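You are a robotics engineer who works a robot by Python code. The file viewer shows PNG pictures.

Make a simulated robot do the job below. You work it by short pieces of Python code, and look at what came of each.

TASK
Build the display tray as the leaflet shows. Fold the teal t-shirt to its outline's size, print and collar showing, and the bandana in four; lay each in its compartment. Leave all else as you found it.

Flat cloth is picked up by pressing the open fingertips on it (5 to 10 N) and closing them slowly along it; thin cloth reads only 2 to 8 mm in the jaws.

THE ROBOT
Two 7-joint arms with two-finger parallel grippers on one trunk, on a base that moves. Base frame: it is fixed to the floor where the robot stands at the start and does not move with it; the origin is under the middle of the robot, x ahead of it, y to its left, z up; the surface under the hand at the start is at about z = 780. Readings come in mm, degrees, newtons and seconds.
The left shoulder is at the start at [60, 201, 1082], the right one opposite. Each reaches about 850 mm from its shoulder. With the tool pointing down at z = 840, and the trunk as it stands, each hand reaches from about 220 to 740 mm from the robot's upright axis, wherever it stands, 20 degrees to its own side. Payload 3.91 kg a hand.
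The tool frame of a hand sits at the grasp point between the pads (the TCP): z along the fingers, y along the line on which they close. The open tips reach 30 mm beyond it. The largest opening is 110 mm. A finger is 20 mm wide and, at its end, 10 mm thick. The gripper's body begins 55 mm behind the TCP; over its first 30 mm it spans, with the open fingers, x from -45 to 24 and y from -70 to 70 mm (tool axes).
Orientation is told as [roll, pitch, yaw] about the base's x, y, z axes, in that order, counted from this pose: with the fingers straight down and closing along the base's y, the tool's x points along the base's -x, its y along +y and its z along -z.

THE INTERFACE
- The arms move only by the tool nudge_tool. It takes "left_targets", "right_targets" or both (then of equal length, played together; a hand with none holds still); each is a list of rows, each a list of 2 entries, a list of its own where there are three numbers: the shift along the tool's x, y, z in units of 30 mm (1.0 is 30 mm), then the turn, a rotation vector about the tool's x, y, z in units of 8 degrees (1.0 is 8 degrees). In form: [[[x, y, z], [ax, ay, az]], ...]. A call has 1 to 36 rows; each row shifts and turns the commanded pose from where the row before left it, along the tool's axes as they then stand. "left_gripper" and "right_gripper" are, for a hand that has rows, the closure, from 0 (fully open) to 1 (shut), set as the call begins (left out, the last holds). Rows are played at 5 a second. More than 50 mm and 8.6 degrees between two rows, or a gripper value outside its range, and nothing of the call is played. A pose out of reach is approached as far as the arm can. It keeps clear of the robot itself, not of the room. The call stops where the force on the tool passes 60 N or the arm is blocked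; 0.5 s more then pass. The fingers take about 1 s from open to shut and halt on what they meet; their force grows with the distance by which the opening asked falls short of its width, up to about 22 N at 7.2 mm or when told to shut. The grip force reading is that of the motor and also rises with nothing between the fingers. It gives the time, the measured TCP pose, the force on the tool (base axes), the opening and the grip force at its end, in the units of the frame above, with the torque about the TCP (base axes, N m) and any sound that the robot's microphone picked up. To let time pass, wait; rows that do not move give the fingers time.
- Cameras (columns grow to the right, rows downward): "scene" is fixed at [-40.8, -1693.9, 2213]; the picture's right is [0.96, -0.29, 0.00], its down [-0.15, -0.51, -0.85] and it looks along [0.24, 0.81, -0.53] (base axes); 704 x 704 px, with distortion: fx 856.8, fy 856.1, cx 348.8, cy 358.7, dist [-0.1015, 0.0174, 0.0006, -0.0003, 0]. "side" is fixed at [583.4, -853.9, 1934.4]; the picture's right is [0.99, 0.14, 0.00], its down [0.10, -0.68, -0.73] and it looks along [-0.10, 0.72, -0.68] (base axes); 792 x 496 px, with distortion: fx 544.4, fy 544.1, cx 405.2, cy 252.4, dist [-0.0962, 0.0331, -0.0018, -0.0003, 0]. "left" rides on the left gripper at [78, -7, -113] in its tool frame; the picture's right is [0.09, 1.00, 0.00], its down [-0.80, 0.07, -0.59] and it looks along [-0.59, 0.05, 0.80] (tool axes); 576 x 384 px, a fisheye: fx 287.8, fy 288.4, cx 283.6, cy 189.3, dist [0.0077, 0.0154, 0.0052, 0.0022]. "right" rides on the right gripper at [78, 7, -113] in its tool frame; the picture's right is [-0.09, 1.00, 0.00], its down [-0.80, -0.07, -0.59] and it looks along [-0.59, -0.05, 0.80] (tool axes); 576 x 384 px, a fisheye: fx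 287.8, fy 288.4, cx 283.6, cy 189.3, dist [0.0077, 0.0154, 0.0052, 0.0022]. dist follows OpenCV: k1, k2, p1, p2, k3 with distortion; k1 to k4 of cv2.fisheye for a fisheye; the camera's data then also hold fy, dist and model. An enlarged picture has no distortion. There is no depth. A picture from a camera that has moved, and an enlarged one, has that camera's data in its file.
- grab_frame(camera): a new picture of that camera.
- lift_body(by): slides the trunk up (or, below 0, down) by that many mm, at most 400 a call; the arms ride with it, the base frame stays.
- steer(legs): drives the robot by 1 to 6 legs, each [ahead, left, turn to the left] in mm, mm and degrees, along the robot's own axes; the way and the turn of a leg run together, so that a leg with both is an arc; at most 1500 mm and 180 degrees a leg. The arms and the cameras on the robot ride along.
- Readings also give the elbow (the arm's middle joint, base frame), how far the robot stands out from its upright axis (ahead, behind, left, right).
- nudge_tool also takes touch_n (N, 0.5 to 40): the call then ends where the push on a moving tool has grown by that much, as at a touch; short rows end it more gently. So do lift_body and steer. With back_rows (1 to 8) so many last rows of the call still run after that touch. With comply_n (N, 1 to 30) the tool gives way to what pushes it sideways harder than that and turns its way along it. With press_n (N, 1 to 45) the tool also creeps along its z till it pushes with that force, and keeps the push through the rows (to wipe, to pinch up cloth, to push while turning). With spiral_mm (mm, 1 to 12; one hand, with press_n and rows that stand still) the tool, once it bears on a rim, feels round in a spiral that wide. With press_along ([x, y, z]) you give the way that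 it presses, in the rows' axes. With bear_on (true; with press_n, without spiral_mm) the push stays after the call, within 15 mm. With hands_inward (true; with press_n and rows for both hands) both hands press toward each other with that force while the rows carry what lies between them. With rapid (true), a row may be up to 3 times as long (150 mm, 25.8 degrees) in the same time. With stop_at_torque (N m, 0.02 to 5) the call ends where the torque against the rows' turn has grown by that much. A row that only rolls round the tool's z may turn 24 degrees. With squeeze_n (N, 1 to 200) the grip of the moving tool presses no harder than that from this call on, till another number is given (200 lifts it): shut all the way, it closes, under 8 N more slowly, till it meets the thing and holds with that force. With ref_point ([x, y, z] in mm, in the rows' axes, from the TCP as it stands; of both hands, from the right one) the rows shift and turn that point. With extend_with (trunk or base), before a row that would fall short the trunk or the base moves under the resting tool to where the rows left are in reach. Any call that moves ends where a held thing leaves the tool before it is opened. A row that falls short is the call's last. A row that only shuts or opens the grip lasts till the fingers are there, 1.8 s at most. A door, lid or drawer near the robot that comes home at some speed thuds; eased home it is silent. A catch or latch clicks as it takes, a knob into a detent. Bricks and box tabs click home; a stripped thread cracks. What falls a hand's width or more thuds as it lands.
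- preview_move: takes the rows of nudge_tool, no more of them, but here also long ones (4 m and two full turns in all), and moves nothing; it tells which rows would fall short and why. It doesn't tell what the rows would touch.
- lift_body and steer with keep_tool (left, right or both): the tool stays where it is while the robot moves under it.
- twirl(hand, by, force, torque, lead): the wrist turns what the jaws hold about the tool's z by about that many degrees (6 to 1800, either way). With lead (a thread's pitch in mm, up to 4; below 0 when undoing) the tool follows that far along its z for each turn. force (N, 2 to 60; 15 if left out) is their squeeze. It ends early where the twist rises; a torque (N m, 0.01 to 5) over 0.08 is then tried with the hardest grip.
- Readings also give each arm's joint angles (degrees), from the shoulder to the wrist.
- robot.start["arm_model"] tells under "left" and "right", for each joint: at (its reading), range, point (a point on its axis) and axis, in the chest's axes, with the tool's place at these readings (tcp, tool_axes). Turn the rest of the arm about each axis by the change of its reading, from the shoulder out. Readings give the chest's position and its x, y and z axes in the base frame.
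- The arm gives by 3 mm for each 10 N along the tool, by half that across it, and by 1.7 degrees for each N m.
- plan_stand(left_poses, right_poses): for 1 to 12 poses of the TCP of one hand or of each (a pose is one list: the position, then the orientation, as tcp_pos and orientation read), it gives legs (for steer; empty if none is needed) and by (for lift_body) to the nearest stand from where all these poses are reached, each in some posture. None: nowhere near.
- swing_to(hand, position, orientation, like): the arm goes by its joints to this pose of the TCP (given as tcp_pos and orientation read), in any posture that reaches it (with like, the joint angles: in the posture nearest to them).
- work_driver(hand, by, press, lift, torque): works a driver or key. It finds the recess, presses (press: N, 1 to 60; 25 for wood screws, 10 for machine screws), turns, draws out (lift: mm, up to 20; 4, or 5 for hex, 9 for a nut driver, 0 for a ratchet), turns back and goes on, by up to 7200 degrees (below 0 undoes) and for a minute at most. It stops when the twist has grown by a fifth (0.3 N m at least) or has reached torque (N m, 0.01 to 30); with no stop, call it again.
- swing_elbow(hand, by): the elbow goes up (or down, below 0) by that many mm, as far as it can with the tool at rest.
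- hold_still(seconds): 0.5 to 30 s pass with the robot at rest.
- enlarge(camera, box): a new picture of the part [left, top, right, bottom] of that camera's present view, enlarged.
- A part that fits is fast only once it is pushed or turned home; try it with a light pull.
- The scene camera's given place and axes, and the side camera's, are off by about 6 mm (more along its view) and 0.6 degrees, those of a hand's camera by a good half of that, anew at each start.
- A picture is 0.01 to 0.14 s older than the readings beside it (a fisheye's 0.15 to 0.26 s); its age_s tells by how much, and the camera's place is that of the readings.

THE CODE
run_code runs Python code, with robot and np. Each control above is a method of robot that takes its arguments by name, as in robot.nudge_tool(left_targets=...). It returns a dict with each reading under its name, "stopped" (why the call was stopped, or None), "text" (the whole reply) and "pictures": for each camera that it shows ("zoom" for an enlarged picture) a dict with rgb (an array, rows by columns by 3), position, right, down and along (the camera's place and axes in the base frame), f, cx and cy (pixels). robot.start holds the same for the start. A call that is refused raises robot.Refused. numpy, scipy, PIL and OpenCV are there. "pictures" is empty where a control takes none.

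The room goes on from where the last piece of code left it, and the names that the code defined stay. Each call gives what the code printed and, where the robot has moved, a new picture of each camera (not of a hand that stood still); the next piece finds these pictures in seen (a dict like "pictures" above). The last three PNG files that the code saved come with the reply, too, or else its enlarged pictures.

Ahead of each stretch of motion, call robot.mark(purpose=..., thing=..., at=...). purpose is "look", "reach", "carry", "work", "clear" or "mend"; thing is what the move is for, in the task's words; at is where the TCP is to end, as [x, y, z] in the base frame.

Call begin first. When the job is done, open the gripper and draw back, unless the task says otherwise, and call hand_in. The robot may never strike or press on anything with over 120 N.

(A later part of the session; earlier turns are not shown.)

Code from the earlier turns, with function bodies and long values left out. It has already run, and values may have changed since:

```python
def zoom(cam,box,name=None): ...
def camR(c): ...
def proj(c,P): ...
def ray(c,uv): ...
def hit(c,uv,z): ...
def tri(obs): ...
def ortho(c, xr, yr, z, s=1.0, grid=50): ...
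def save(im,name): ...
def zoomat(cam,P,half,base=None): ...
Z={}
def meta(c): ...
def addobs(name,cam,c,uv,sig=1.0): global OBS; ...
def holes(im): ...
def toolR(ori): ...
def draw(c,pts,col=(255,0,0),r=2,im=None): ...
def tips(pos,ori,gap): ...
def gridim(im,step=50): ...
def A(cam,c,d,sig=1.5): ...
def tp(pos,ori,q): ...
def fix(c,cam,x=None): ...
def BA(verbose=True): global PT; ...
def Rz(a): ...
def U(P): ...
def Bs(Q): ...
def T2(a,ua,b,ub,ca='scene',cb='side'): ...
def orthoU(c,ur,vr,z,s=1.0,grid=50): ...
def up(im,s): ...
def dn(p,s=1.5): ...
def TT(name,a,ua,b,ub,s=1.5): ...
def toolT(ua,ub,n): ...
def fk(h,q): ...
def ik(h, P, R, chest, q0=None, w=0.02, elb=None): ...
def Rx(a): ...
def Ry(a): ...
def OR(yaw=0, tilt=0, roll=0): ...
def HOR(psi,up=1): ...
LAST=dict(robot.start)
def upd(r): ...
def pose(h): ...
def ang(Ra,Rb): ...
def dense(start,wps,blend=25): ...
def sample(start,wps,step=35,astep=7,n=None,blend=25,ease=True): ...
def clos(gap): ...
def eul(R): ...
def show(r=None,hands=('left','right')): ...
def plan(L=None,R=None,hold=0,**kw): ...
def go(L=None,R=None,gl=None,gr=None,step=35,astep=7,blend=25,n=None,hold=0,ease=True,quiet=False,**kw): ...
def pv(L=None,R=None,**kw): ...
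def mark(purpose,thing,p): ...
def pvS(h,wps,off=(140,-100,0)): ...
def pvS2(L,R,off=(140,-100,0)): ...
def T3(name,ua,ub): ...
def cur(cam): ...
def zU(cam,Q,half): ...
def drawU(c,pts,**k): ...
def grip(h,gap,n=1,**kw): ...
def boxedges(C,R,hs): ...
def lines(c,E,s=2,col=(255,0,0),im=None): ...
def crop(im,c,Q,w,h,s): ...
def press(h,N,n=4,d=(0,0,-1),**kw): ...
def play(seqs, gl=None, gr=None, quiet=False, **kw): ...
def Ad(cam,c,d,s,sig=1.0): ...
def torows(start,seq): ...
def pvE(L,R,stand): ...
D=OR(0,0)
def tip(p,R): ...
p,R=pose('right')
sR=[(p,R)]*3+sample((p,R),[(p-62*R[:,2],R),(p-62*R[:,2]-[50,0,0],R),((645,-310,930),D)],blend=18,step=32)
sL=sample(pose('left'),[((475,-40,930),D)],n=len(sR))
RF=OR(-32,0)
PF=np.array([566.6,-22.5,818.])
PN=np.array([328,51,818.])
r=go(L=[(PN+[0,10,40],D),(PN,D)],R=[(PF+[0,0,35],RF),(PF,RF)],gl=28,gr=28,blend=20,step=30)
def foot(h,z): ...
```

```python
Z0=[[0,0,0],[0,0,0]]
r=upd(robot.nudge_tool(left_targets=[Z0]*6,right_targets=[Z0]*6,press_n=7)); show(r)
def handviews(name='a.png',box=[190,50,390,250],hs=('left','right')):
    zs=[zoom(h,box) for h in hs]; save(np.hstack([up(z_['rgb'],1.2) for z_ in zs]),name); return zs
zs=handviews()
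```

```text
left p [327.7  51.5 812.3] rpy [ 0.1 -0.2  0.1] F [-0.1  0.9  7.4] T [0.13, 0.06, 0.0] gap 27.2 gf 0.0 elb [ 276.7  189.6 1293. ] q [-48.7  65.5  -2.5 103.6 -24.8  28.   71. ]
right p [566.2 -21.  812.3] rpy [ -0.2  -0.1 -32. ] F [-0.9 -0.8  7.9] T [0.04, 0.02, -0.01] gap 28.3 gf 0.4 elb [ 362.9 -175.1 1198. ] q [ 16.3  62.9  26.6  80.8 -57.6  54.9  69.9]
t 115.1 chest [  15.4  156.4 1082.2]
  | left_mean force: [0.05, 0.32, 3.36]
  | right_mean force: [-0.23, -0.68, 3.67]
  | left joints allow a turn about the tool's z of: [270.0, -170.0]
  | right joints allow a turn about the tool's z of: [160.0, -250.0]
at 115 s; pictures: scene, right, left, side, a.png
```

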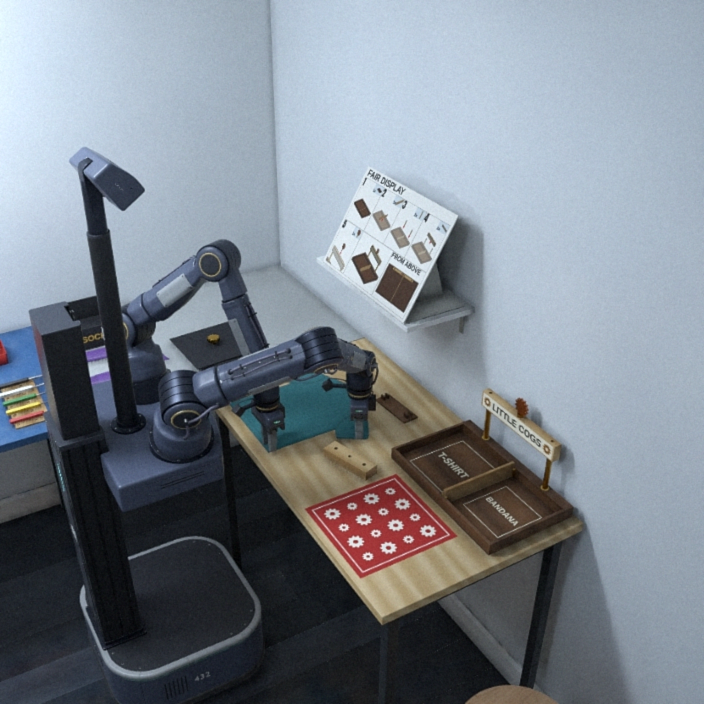

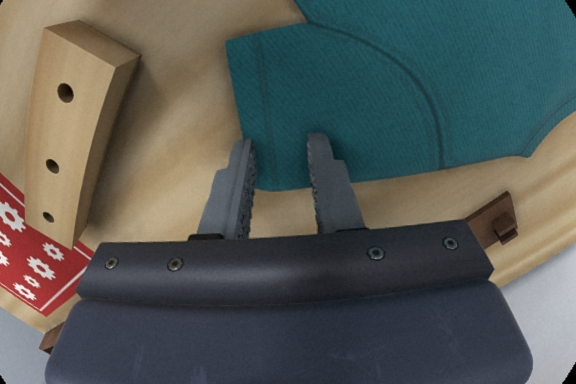

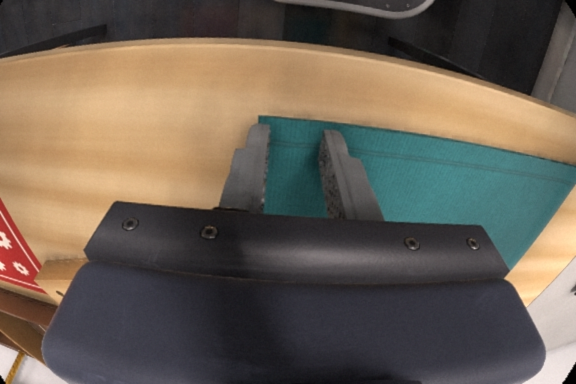

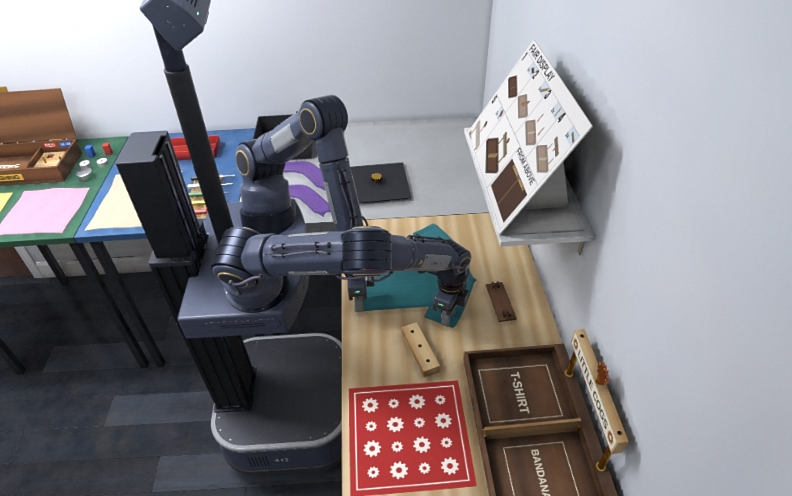

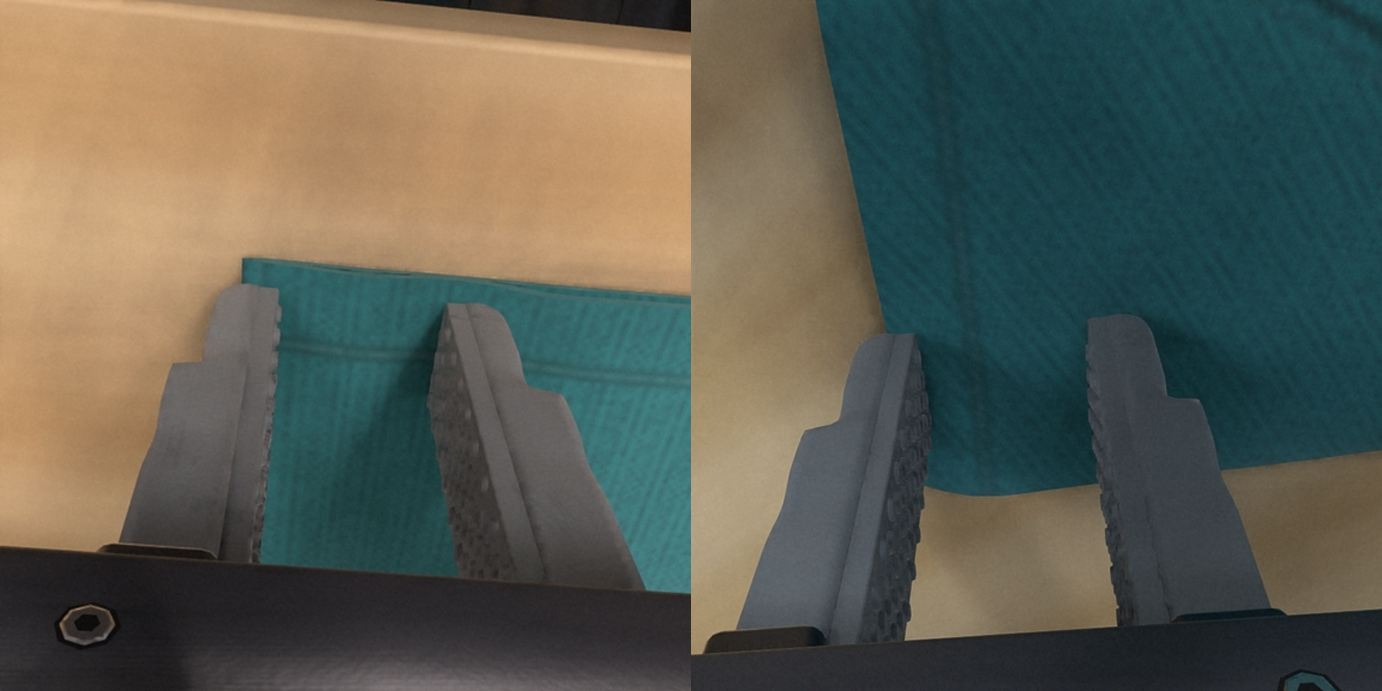

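```python
mark('work','teal t-shirt',pose('right')[0])
rows=[[[0,3.3/30,0],[0,0,0]]]*3+[Z0]*5
r=upd(robot.nudge_tool(left_targets=rows,right_targets=rows,left_gripper=1,right_gripper=1,press_n=7,squeeze_n=7.5)); show(r)
zs=handviews()
Z['sc_s']=zU('scene',(450,20,790),58); save(Z['sc_s']['rgb'],'b.png')
```

```text
left p [328.2  61.6 812.4] rpy [ 0.  -0.1  0.3] F [-0.1  1.   7.3] T [0.07, 0.14, 0.0] gap 4.2 gf 19.5 elb [ 278.1  195.5 1296. ] q [-48.1  64.7  -3.1 105.3 -25.1  26.9  70.6]
right p [571.6 -12.2 812.4] rpy [  0.   -0.3 -32. ] F [-0.9  0.5  6.7] T [0.07, -0.02, 0.0] gap 4.8 gf 9.5 elb [ 366.4 -168.8 1196. ] q [ 15.1  63.7  26.5  79.5 -57.3  55.1  70.2]
t 117.1 chest [  15.4  156.5 1082.1]
  | left_mean force: [0.12, 0.54, 6.65]
  | right_mean force: [-0.28, -1.15, 6.46]
  | left joints allow a turn about the tool's z of: [270.0, -170.0]
  | right joints allow a turn about the tool's z of: [160.0, -250.0]
at 117 s; pictures: scene, right, left, side, a.png, b.png
```

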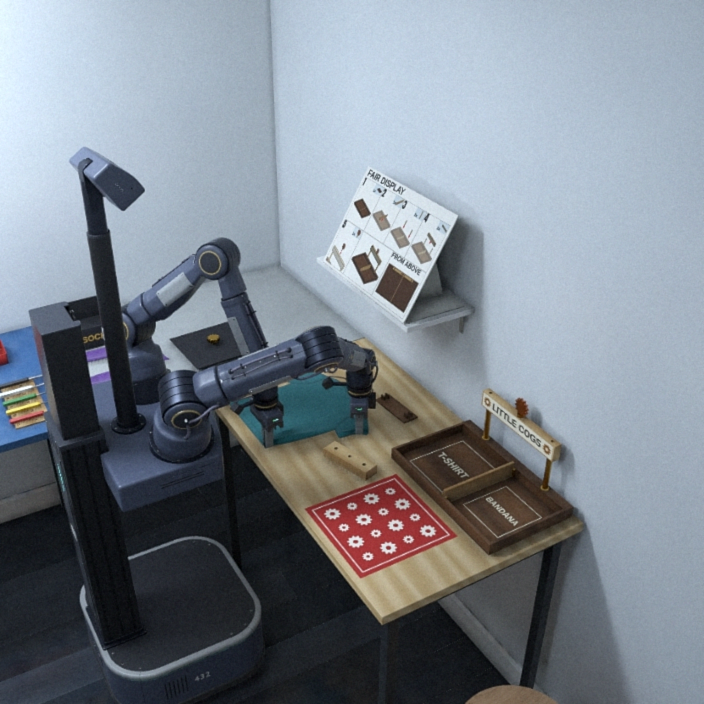

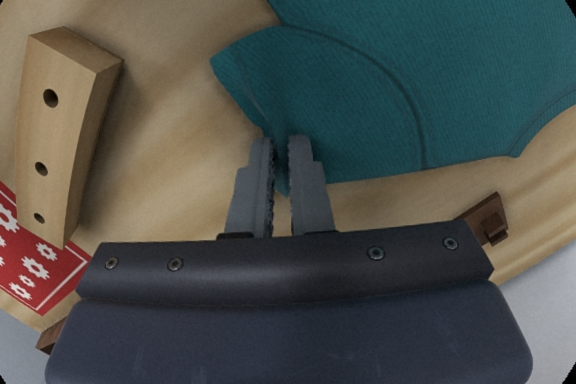

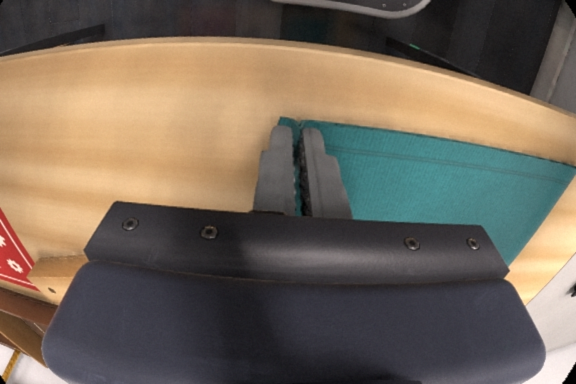

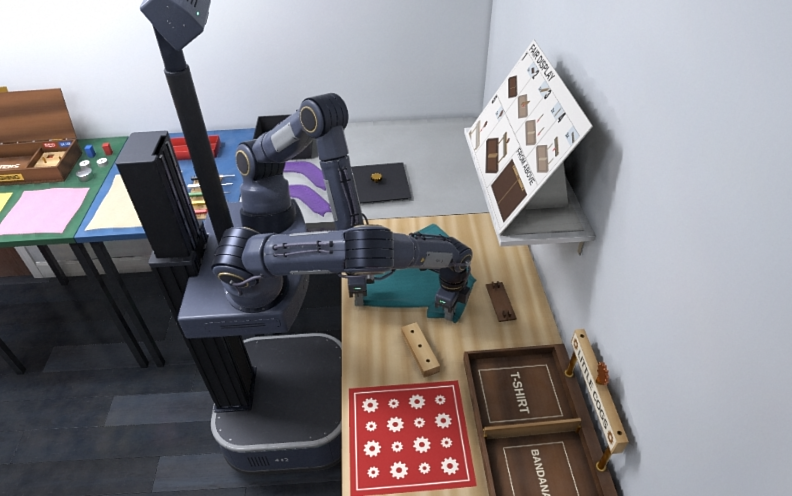

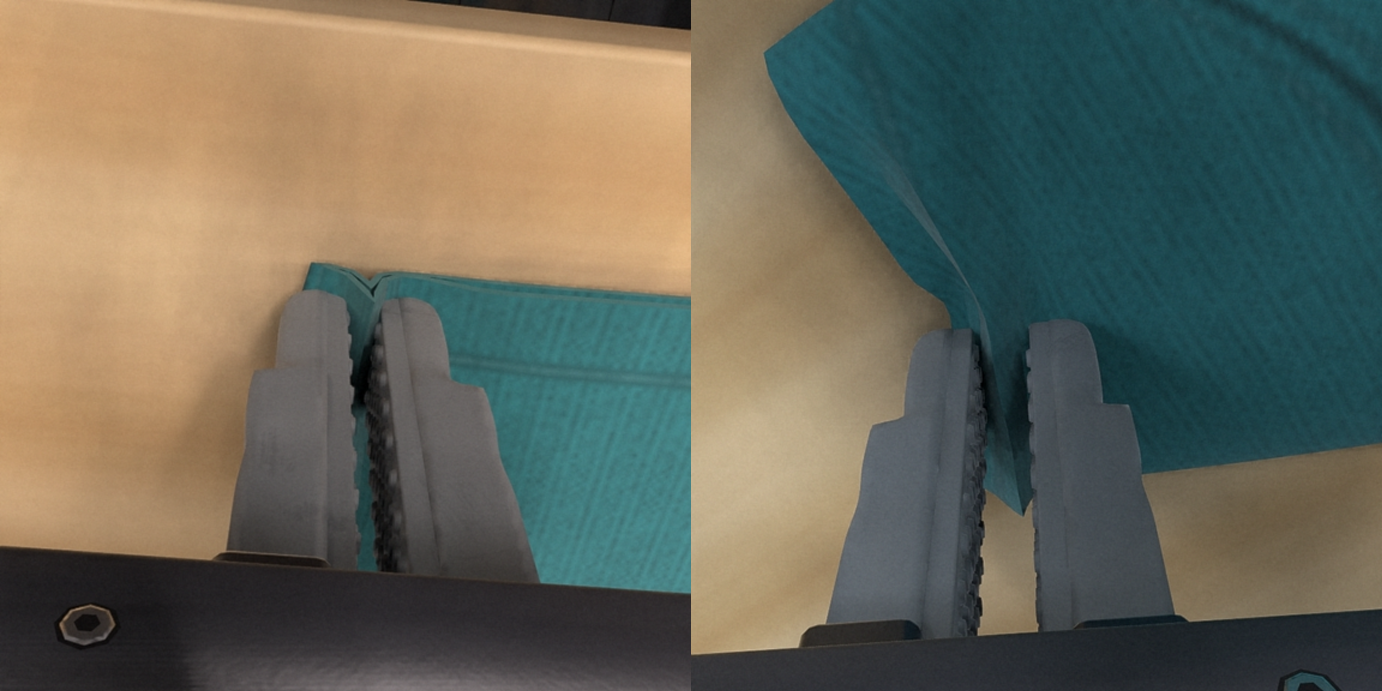

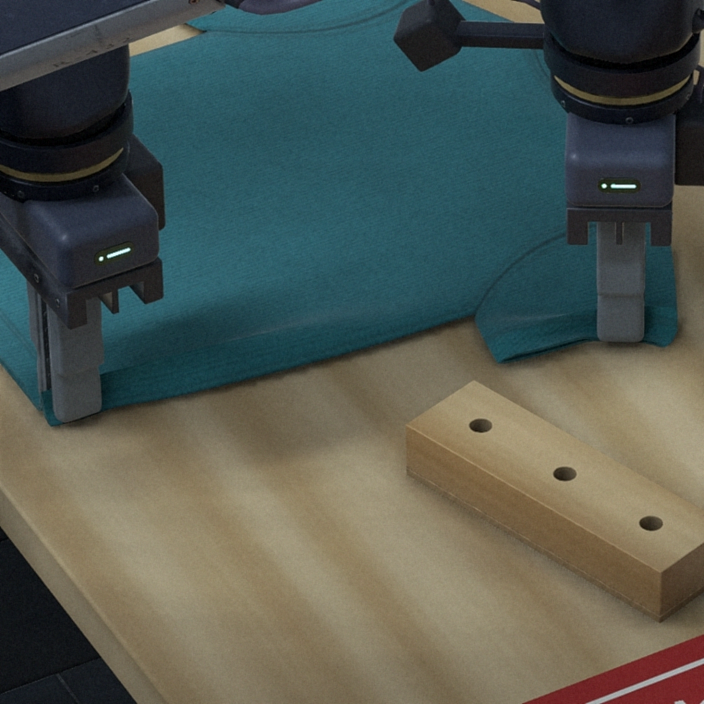

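```python
def tipof(h):
    p,R=pose(h); return p+30*R[:,2]
def arc(h,axis,c,end,top,yaw1,roll1,n=14,dz=3.0,yaw0=None,other_end=None):
    # fingertips swing about a fold line; axis = index of the coordinate that travels
    t0=tipof(h); p,R=pose(h); y0=eul(R)[2] if yaw0 is None else yaw0; seq=[]
    for i in range(1,n+1):
        s=i/n; s=0.6*s+0.4*(3*s*s-2*s**3); ph=np.pi*s
        t=t0.copy()
        t[axis]=c+(t0[axis]-c)*np.cos(ph) if ph<np.pi/2 else c-(end[0]-c)*np.cos(ph)
        zb=t0[2] if ph<np.pi/2 else end[1]
        t[2]=zb+(top-zb)*np.sin(ph)+dz
        if other_end is not None: t[1-axis]=t0[1-axis]+(other_end-t0[1-axis])*s
        seq.append(tip(t,OR(y0+(yaw1-y0)*s,0,roll1*s)))
    return seq
sL=arc('left',1,96,(117,799),811,0,-45); sR=arc('right',1,96,(190,799),878,22,-38)
print(robot.preview_move(left_targets=torows(pose('left'),sL),right_targets=torows(pose('right'),sR))['text'])
mark('work','teal t-shirt',sR[-1][0])
r=play({'left':sL,'right':sR}); print(tipof('left'),tipof('right'))
zs=handviews(box=[140,0,440,300])
Z['sc_s']=zU('scene',(480,120,790),75); save(up(Z['sc_s']['rgb'],1.3),'b.png')
Z['si_s']=zU('side',(480,150,790),85); save(up(Z['si_s']['rgb'],1.5),'c.png')
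```

```text
every row is in reach
left p [327.6 137.5 820.3] rpy [-45.3   0.   -0.2] F [ 0.4 -0.2  0.1] T [0.06, 0.02, -0.01] gap 4.5 gf 7.6 elb [ 365.5  471.9 1210. ] q [ 11.9  62.1  19.7 127.5 -48.6 -10.5  45.4]
right p [564.6 206.9 823. ] rpy [-38.1   0.2  21.9] F [0.  0.1 0.2] T [0.01, 0.02, 0.0] gap 4.5 gf 6.6 elb [ 376.    94.9 1145. ] q [-26.6  88.1  18.9  52.6 -73.3  85.1  46.2]
t 120.9 chest [  16.4  158.1 1082.9]
  | left joints allow a turn about the tool's z of: [270.0, -280.0]
  | right joints allow a turn about the tool's z of: [130.0, -210.0]
[327.6 116.2 799.2] [571.4 189.7 799.4]
at 123 s; pictures: scene, right, left, side, a.png, b.png, c.png
```

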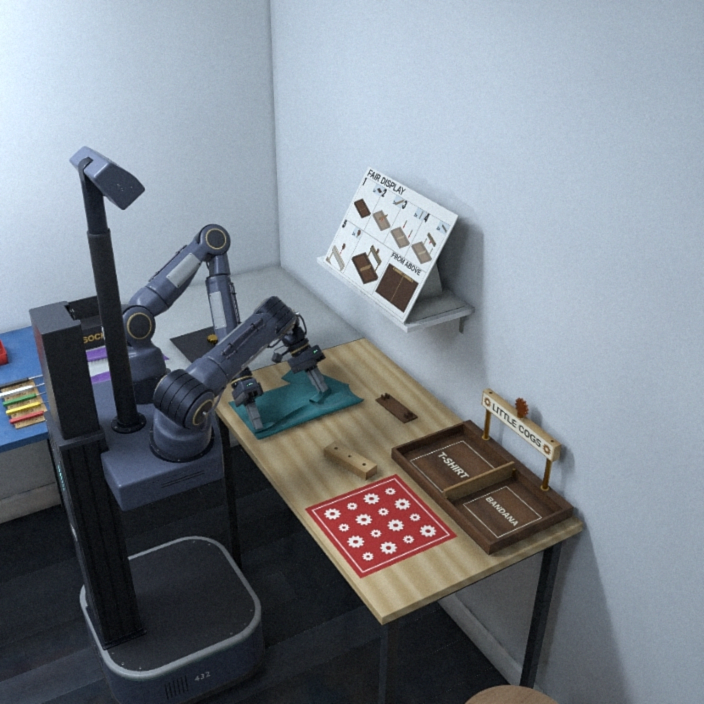

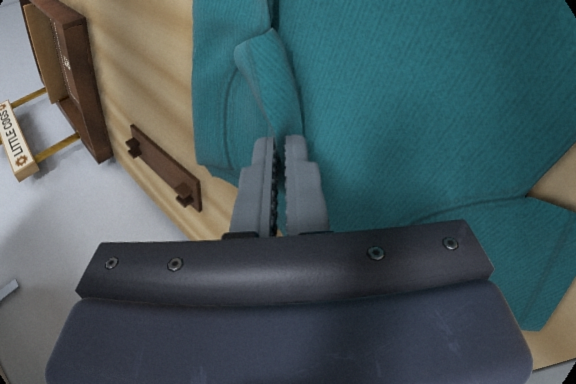

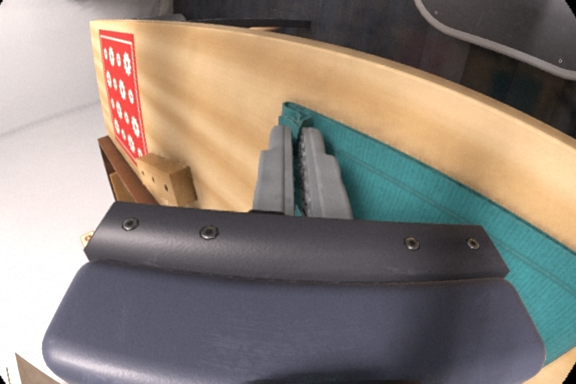

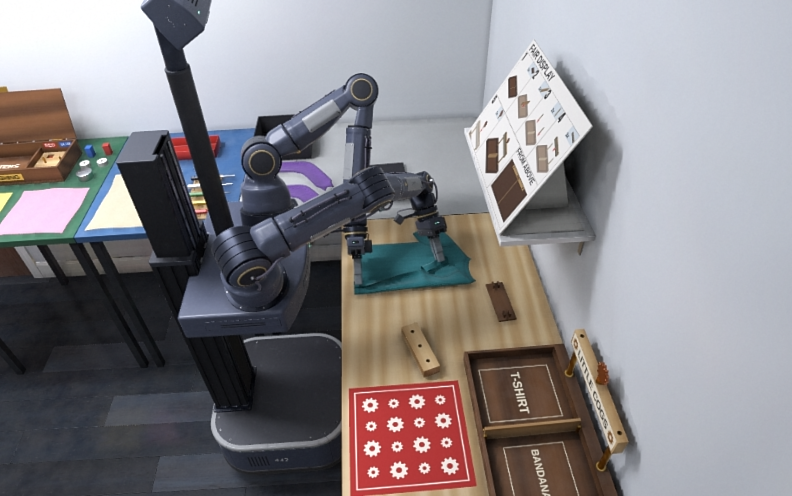

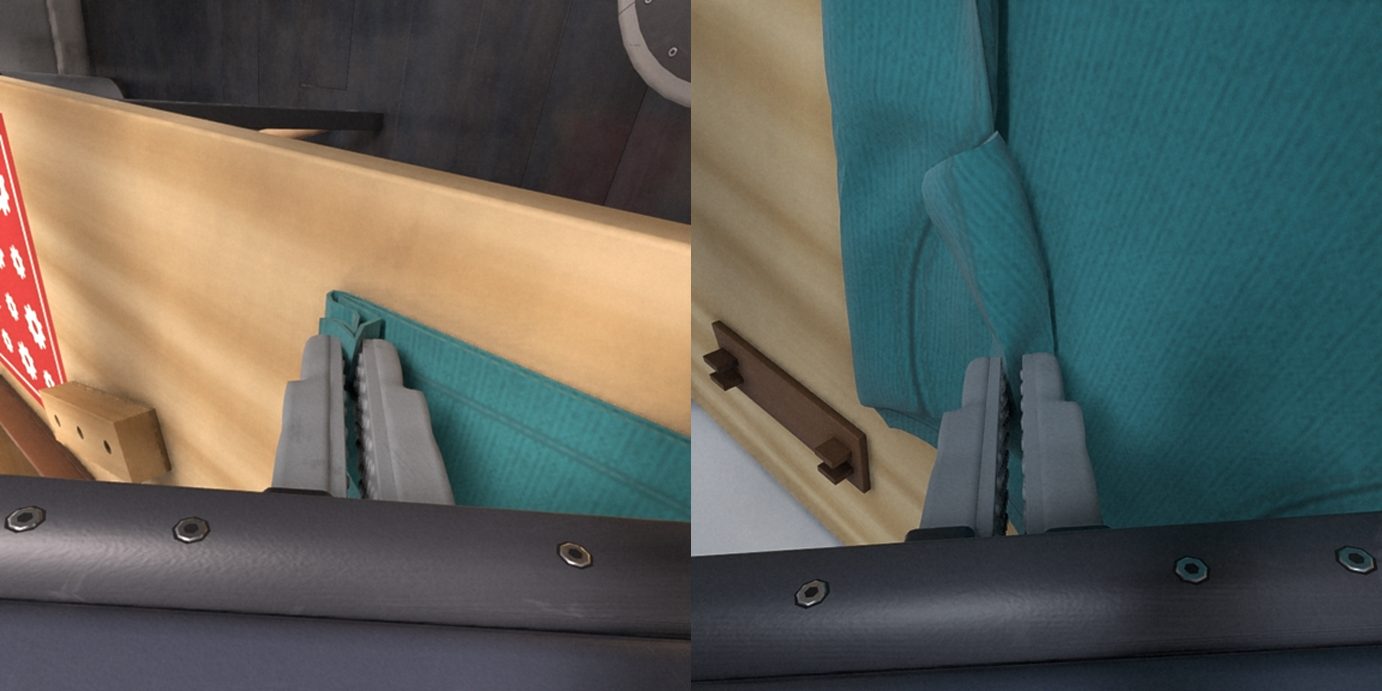

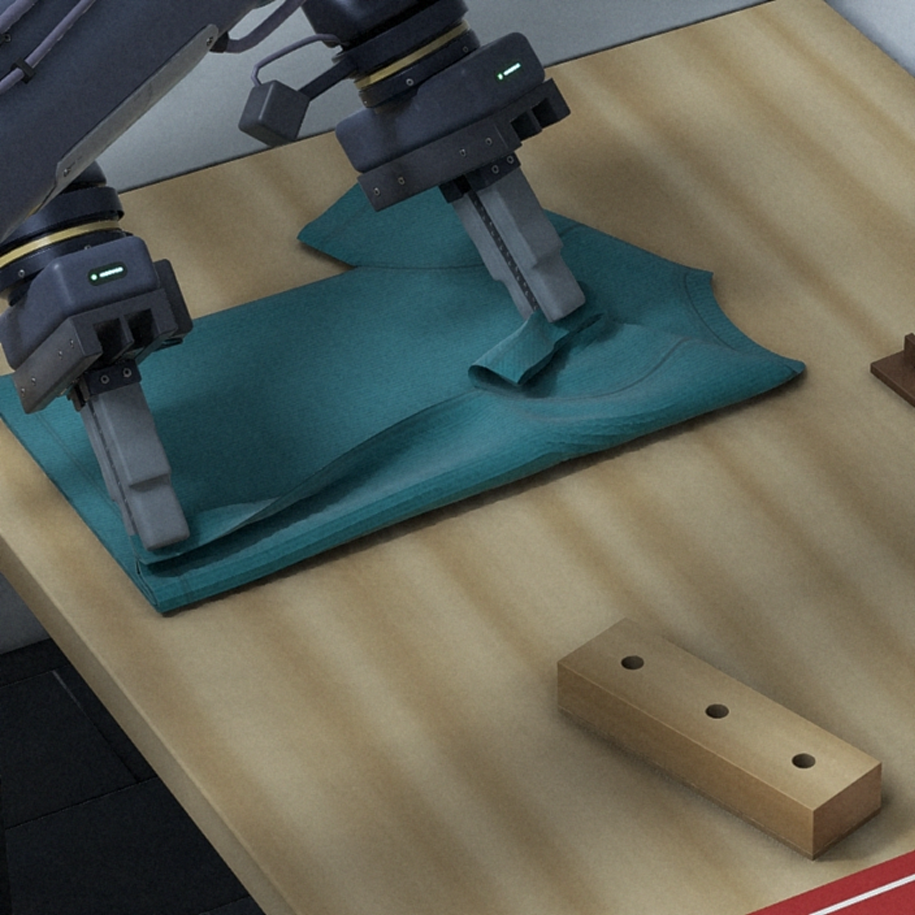

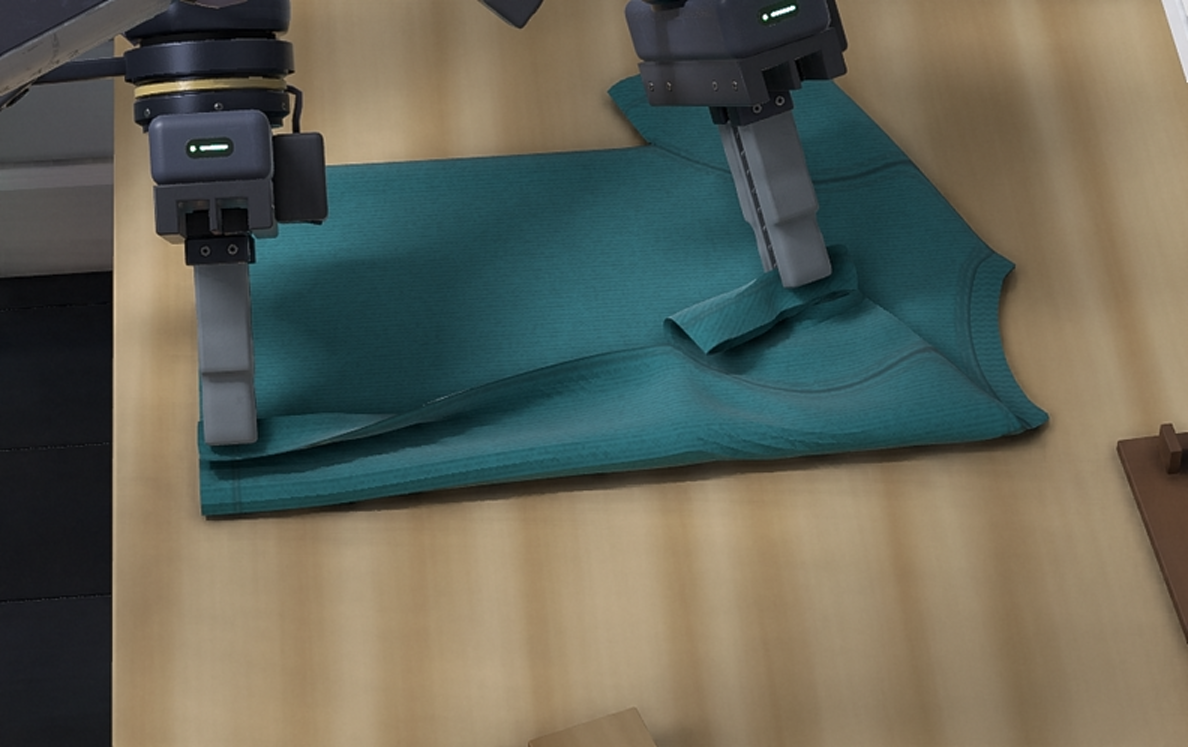

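```python
def maps(ur=(270,720),vr=(0,400),z=784,s=1.8,name='a.png',cams=('side','scene'),grid=50):
    out=[]; Q=np.array([[u,v,z] for u in ur for v in vr])
    for cam in cams:
        c=fix(cur(cam),cam); uv=proj(c,Bs(Q)); H_,W_=c['rgb'].shape[:2]
        lo=np.clip(uv.min(0),0,[W_,H_]); hi=np.clip(uv.max(0),0,[W_,H_])
        if cam in('side','scene'): c=fix(zoom(cam,[float(lo[0]),float(lo[1]),float(hi[0]),float(hi[1])]),cam)
        out.append(orthoU(c,ur,vr,z,s,grid))
    save(np.hstack(out),name); return out
m=maps()
```

```text
at 127 s; pictures: a.png
```

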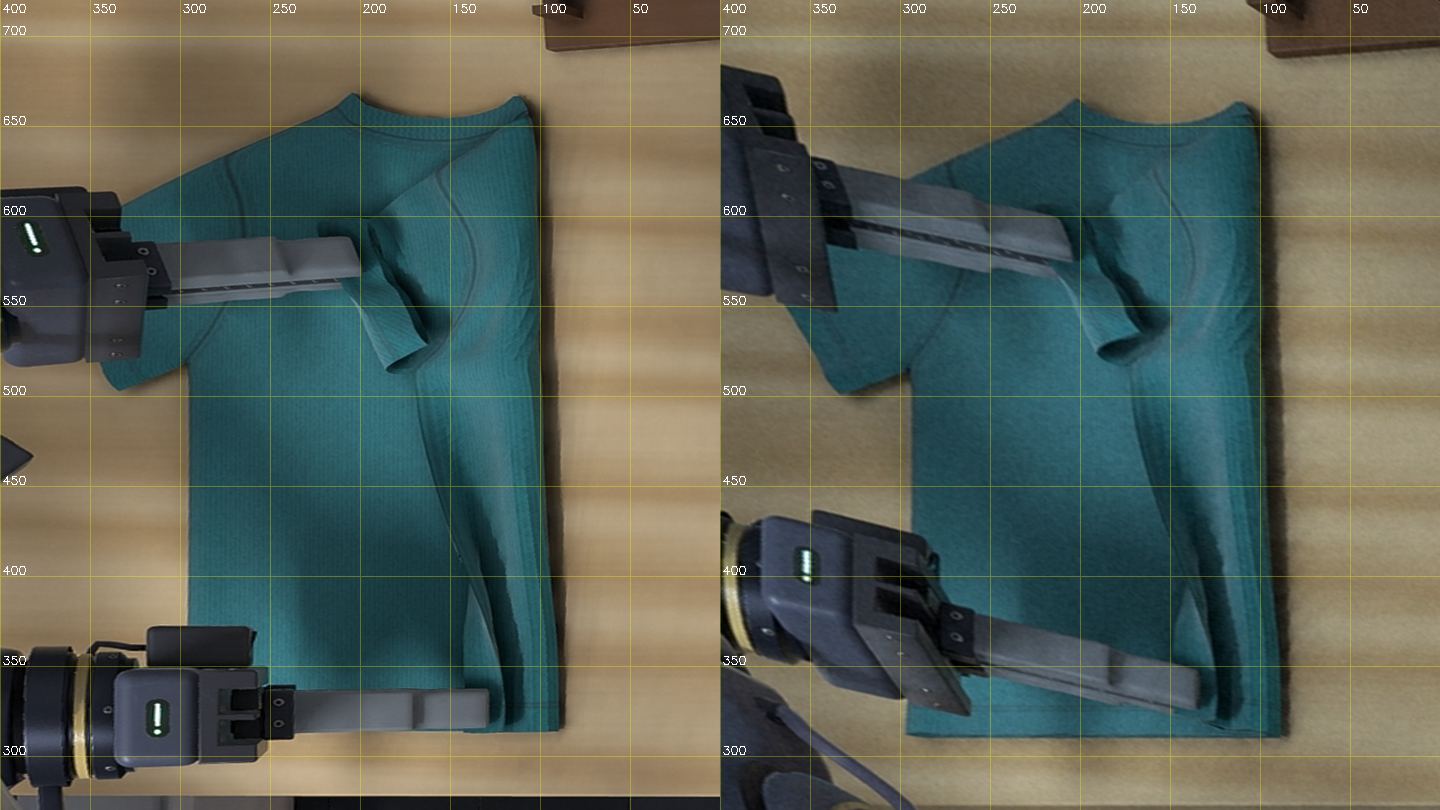

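```python
mark('clear','teal t-shirt',pose('right')[0])
r=upd(robot.nudge_tool(left_targets=[Z0]*3,right_targets=[Z0]*3,left_gripper=clos(20),right_gripper=clos(20))); show(r)
zs=handviews(box=[190,50,390,250])
Z['sc_s']=zU('scene',(480,120,790),75); save(up(Z['sc_s']['rgb'],1.3),'b.png')
```

```text
left p [328.2 137.6 820. ] rpy [-45.3   0.1  -0.1] F [0.4 0.  0.4] T [0.03, 0.02, -0.04] gap 20.4 gf 0.1 elb [ 365.7  472.8 1209. ] q [ 12.2  62.2  19.9 127.3 -48.7 -10.3  45.5]
right p [565.  206.9 822.1] rpy [-38.1   0.3  21.9] F [ 0.1 -0.   0.2] T [0.02, 0.01, 0.01] gap 19.6 gf 0.2 elb [ 376.    94.9 1144. ] q [-26.6  88.3  18.9  52.4 -73.3  85.2  46.1]
t 128.4 chest [  16.4  158.2 1082.9]
  | left_mean force: [0.41, -0.03, 0.24]
  | right_mean force: [0.07, 0.02, 0.25]
  | left joints allow a turn about the tool's z of: [270.0, -280.0]
  | right joints allow a turn about the tool's z of: [130.0, -210.0]
at 129 s; pictures: scene, right, left, side, a.png, b.png
```

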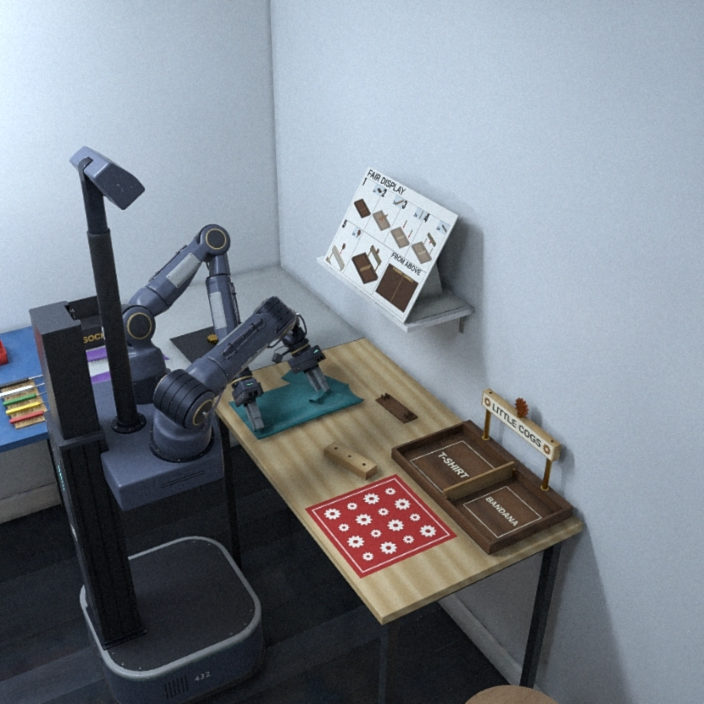

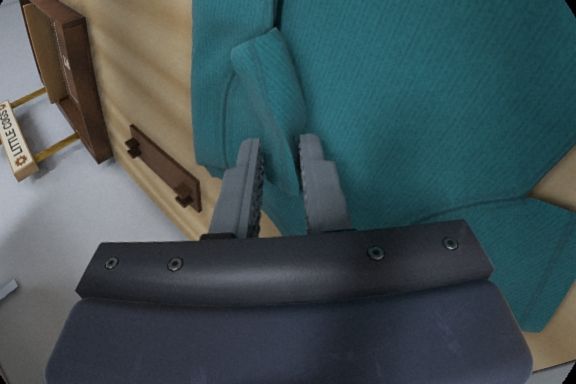

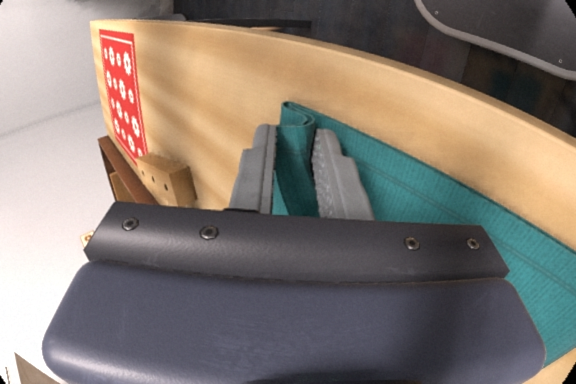

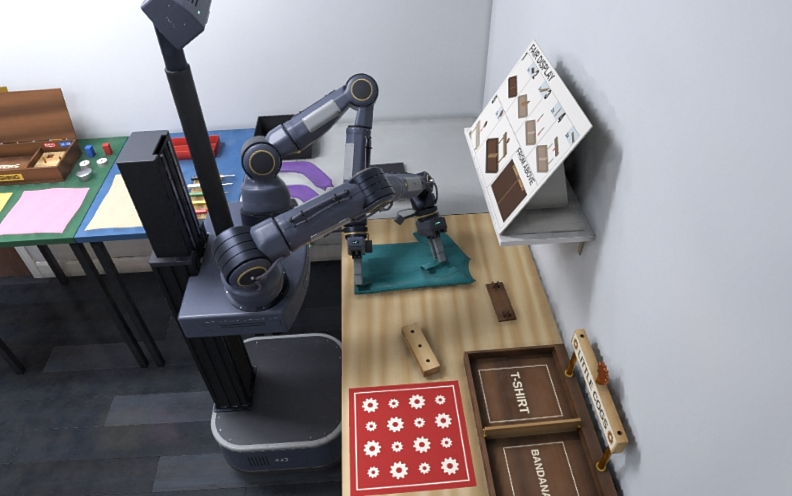

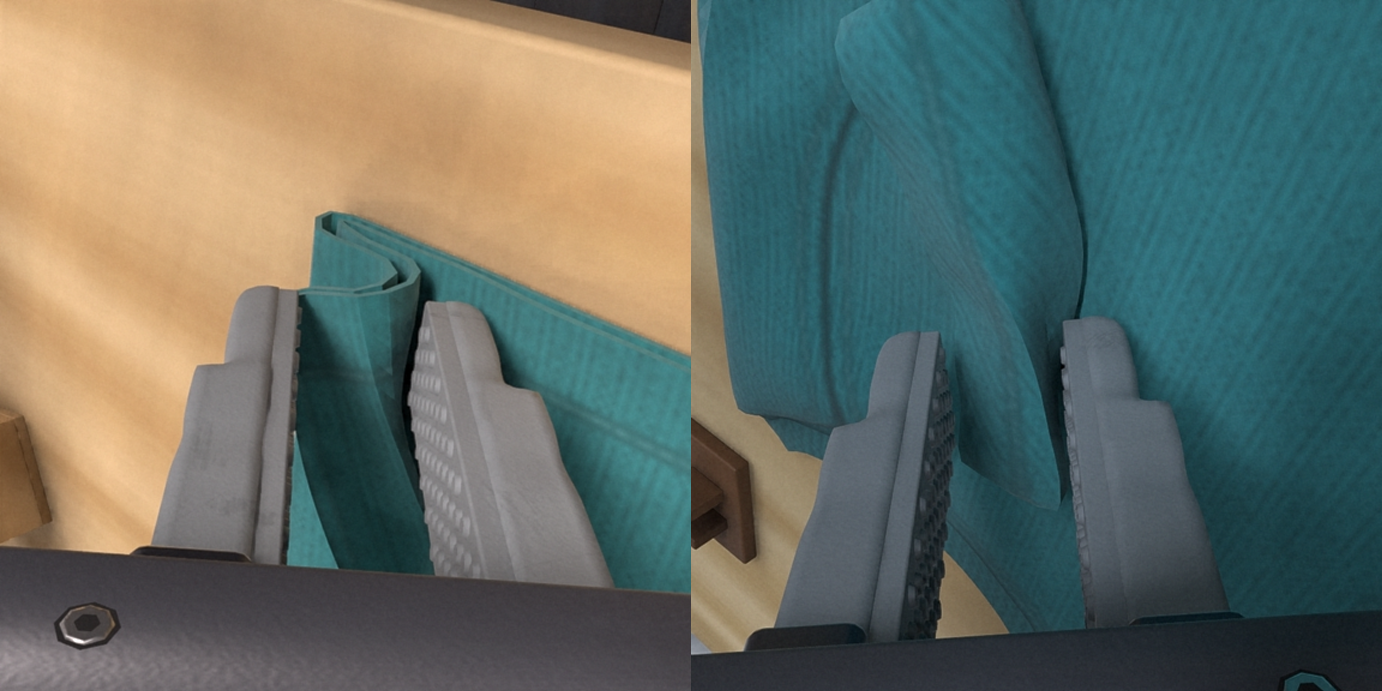

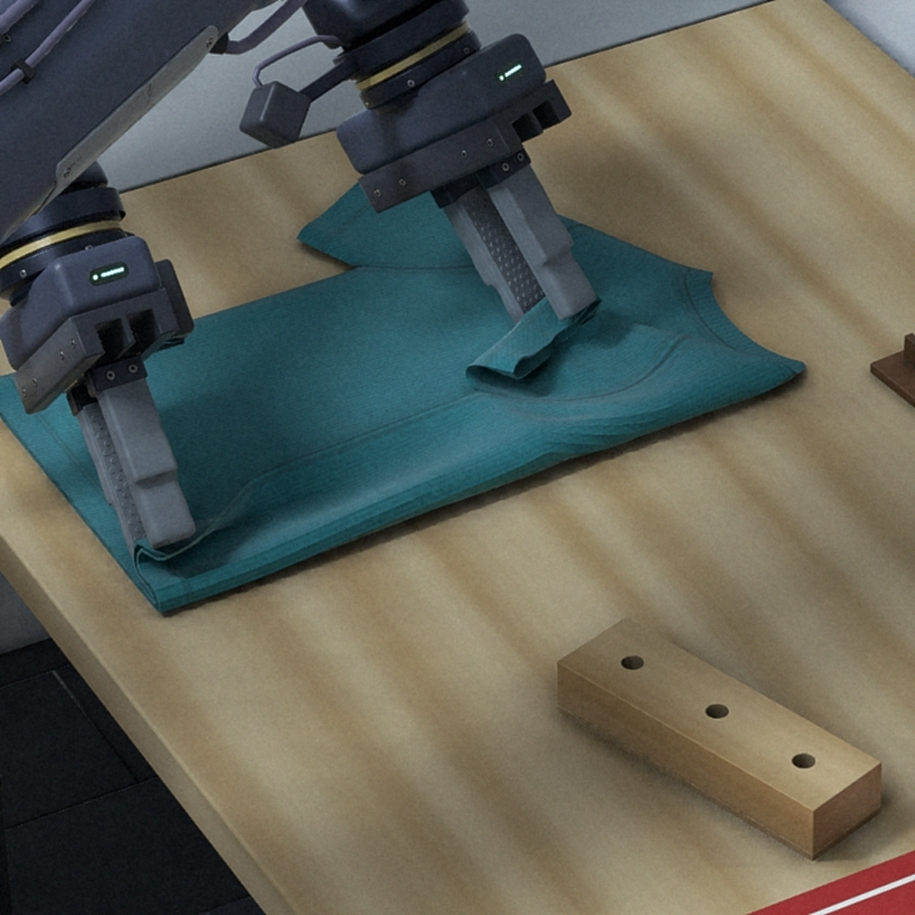

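```python
tl,tr=tipof('left'),tipof('right')
WL=[tip(tl+[0,12,-1],OR(0,0,-38)),tip(tl+[0,50,0],OR(0,0,-25)),tip((328,230,835),OR(0,0,-8)),tip((328,277,822),D)]
WR=[tip(tr+[-4,3,-5],OR(22,0,-22)),tip(tr+[-14,20,-7],OR(24,0,-12)),tip(tr+[-32,52,-6],OR(26,0,-10)),tip((550,300,835),OR(30,0,-4)),tip((565,348,822),OR(32,0,0))]
pv(L=WL,R=WR,step=14,astep=5,blend=8)
```

```text
18 rows: every row is in reach
at 129 s; pictures: scene, side
```

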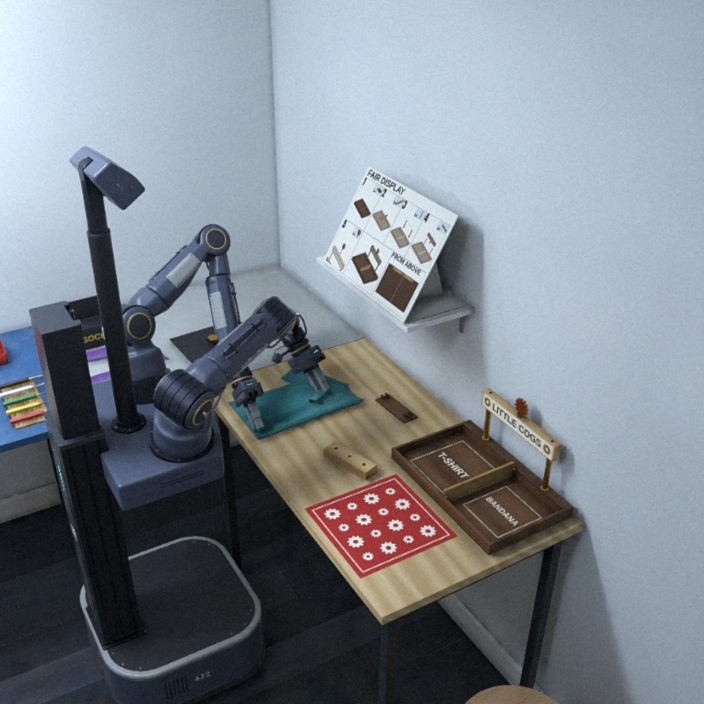

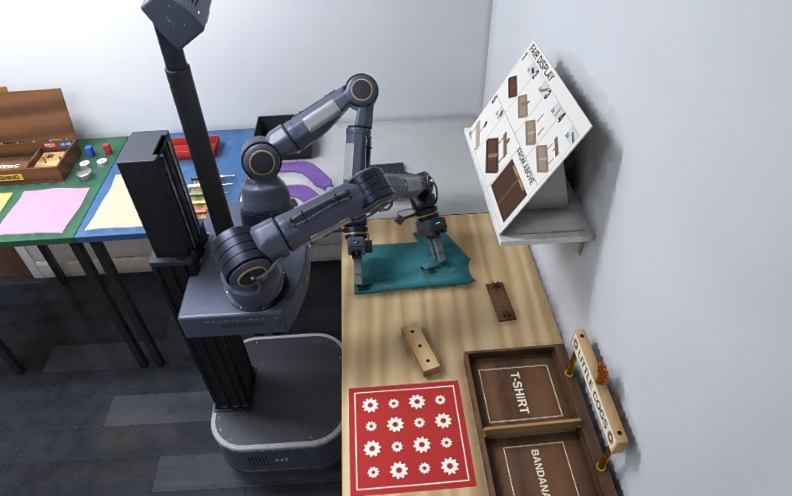

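```python
mark('clear','teal t-shirt',WR[-2][0])
r=go(L=WL[:-1],R=WR[:-1],step=14,astep=5,blend=8)
m=maps()
Z['sc_s']=zU('scene',(480,150,790),75); save(up(Z['sc_s']['rgb'],1.3),'b.png')
```

```text
left p [328.  233.5 865.7] rpy [-7.9  0.  -0.1] F [0.3 0.  0. ] T [0.02, 0.04, -0.01] gap 20.4 gf 0.1 elb [ 271.5  371.4 1356. ] q [-22.5  39.4  -3.7 130.9 -34.1  16.5  52.6]
right p [548.8 301.1 865.9] rpy [-3.6 -0.1 30.1] F [-0.2 -0.3  0.2] T [0.03, -0.03, 0.01] gap 19.6 gf 0.1 elb [ 387.9   53.1 1161. ] q [-20.6  83.1  36.3  51.5 -60.2  74.9  30.4]
t 131.9 chest [  16.2  157.9 1082.8]
  | left joints allow a turn about the tool's z of: [260.0, -220.0]
  | right joints allow a turn about the tool's z of: [150.0, -200.0]
at 132 s; pictures: scene, right, left, side, a.png, b.png
```

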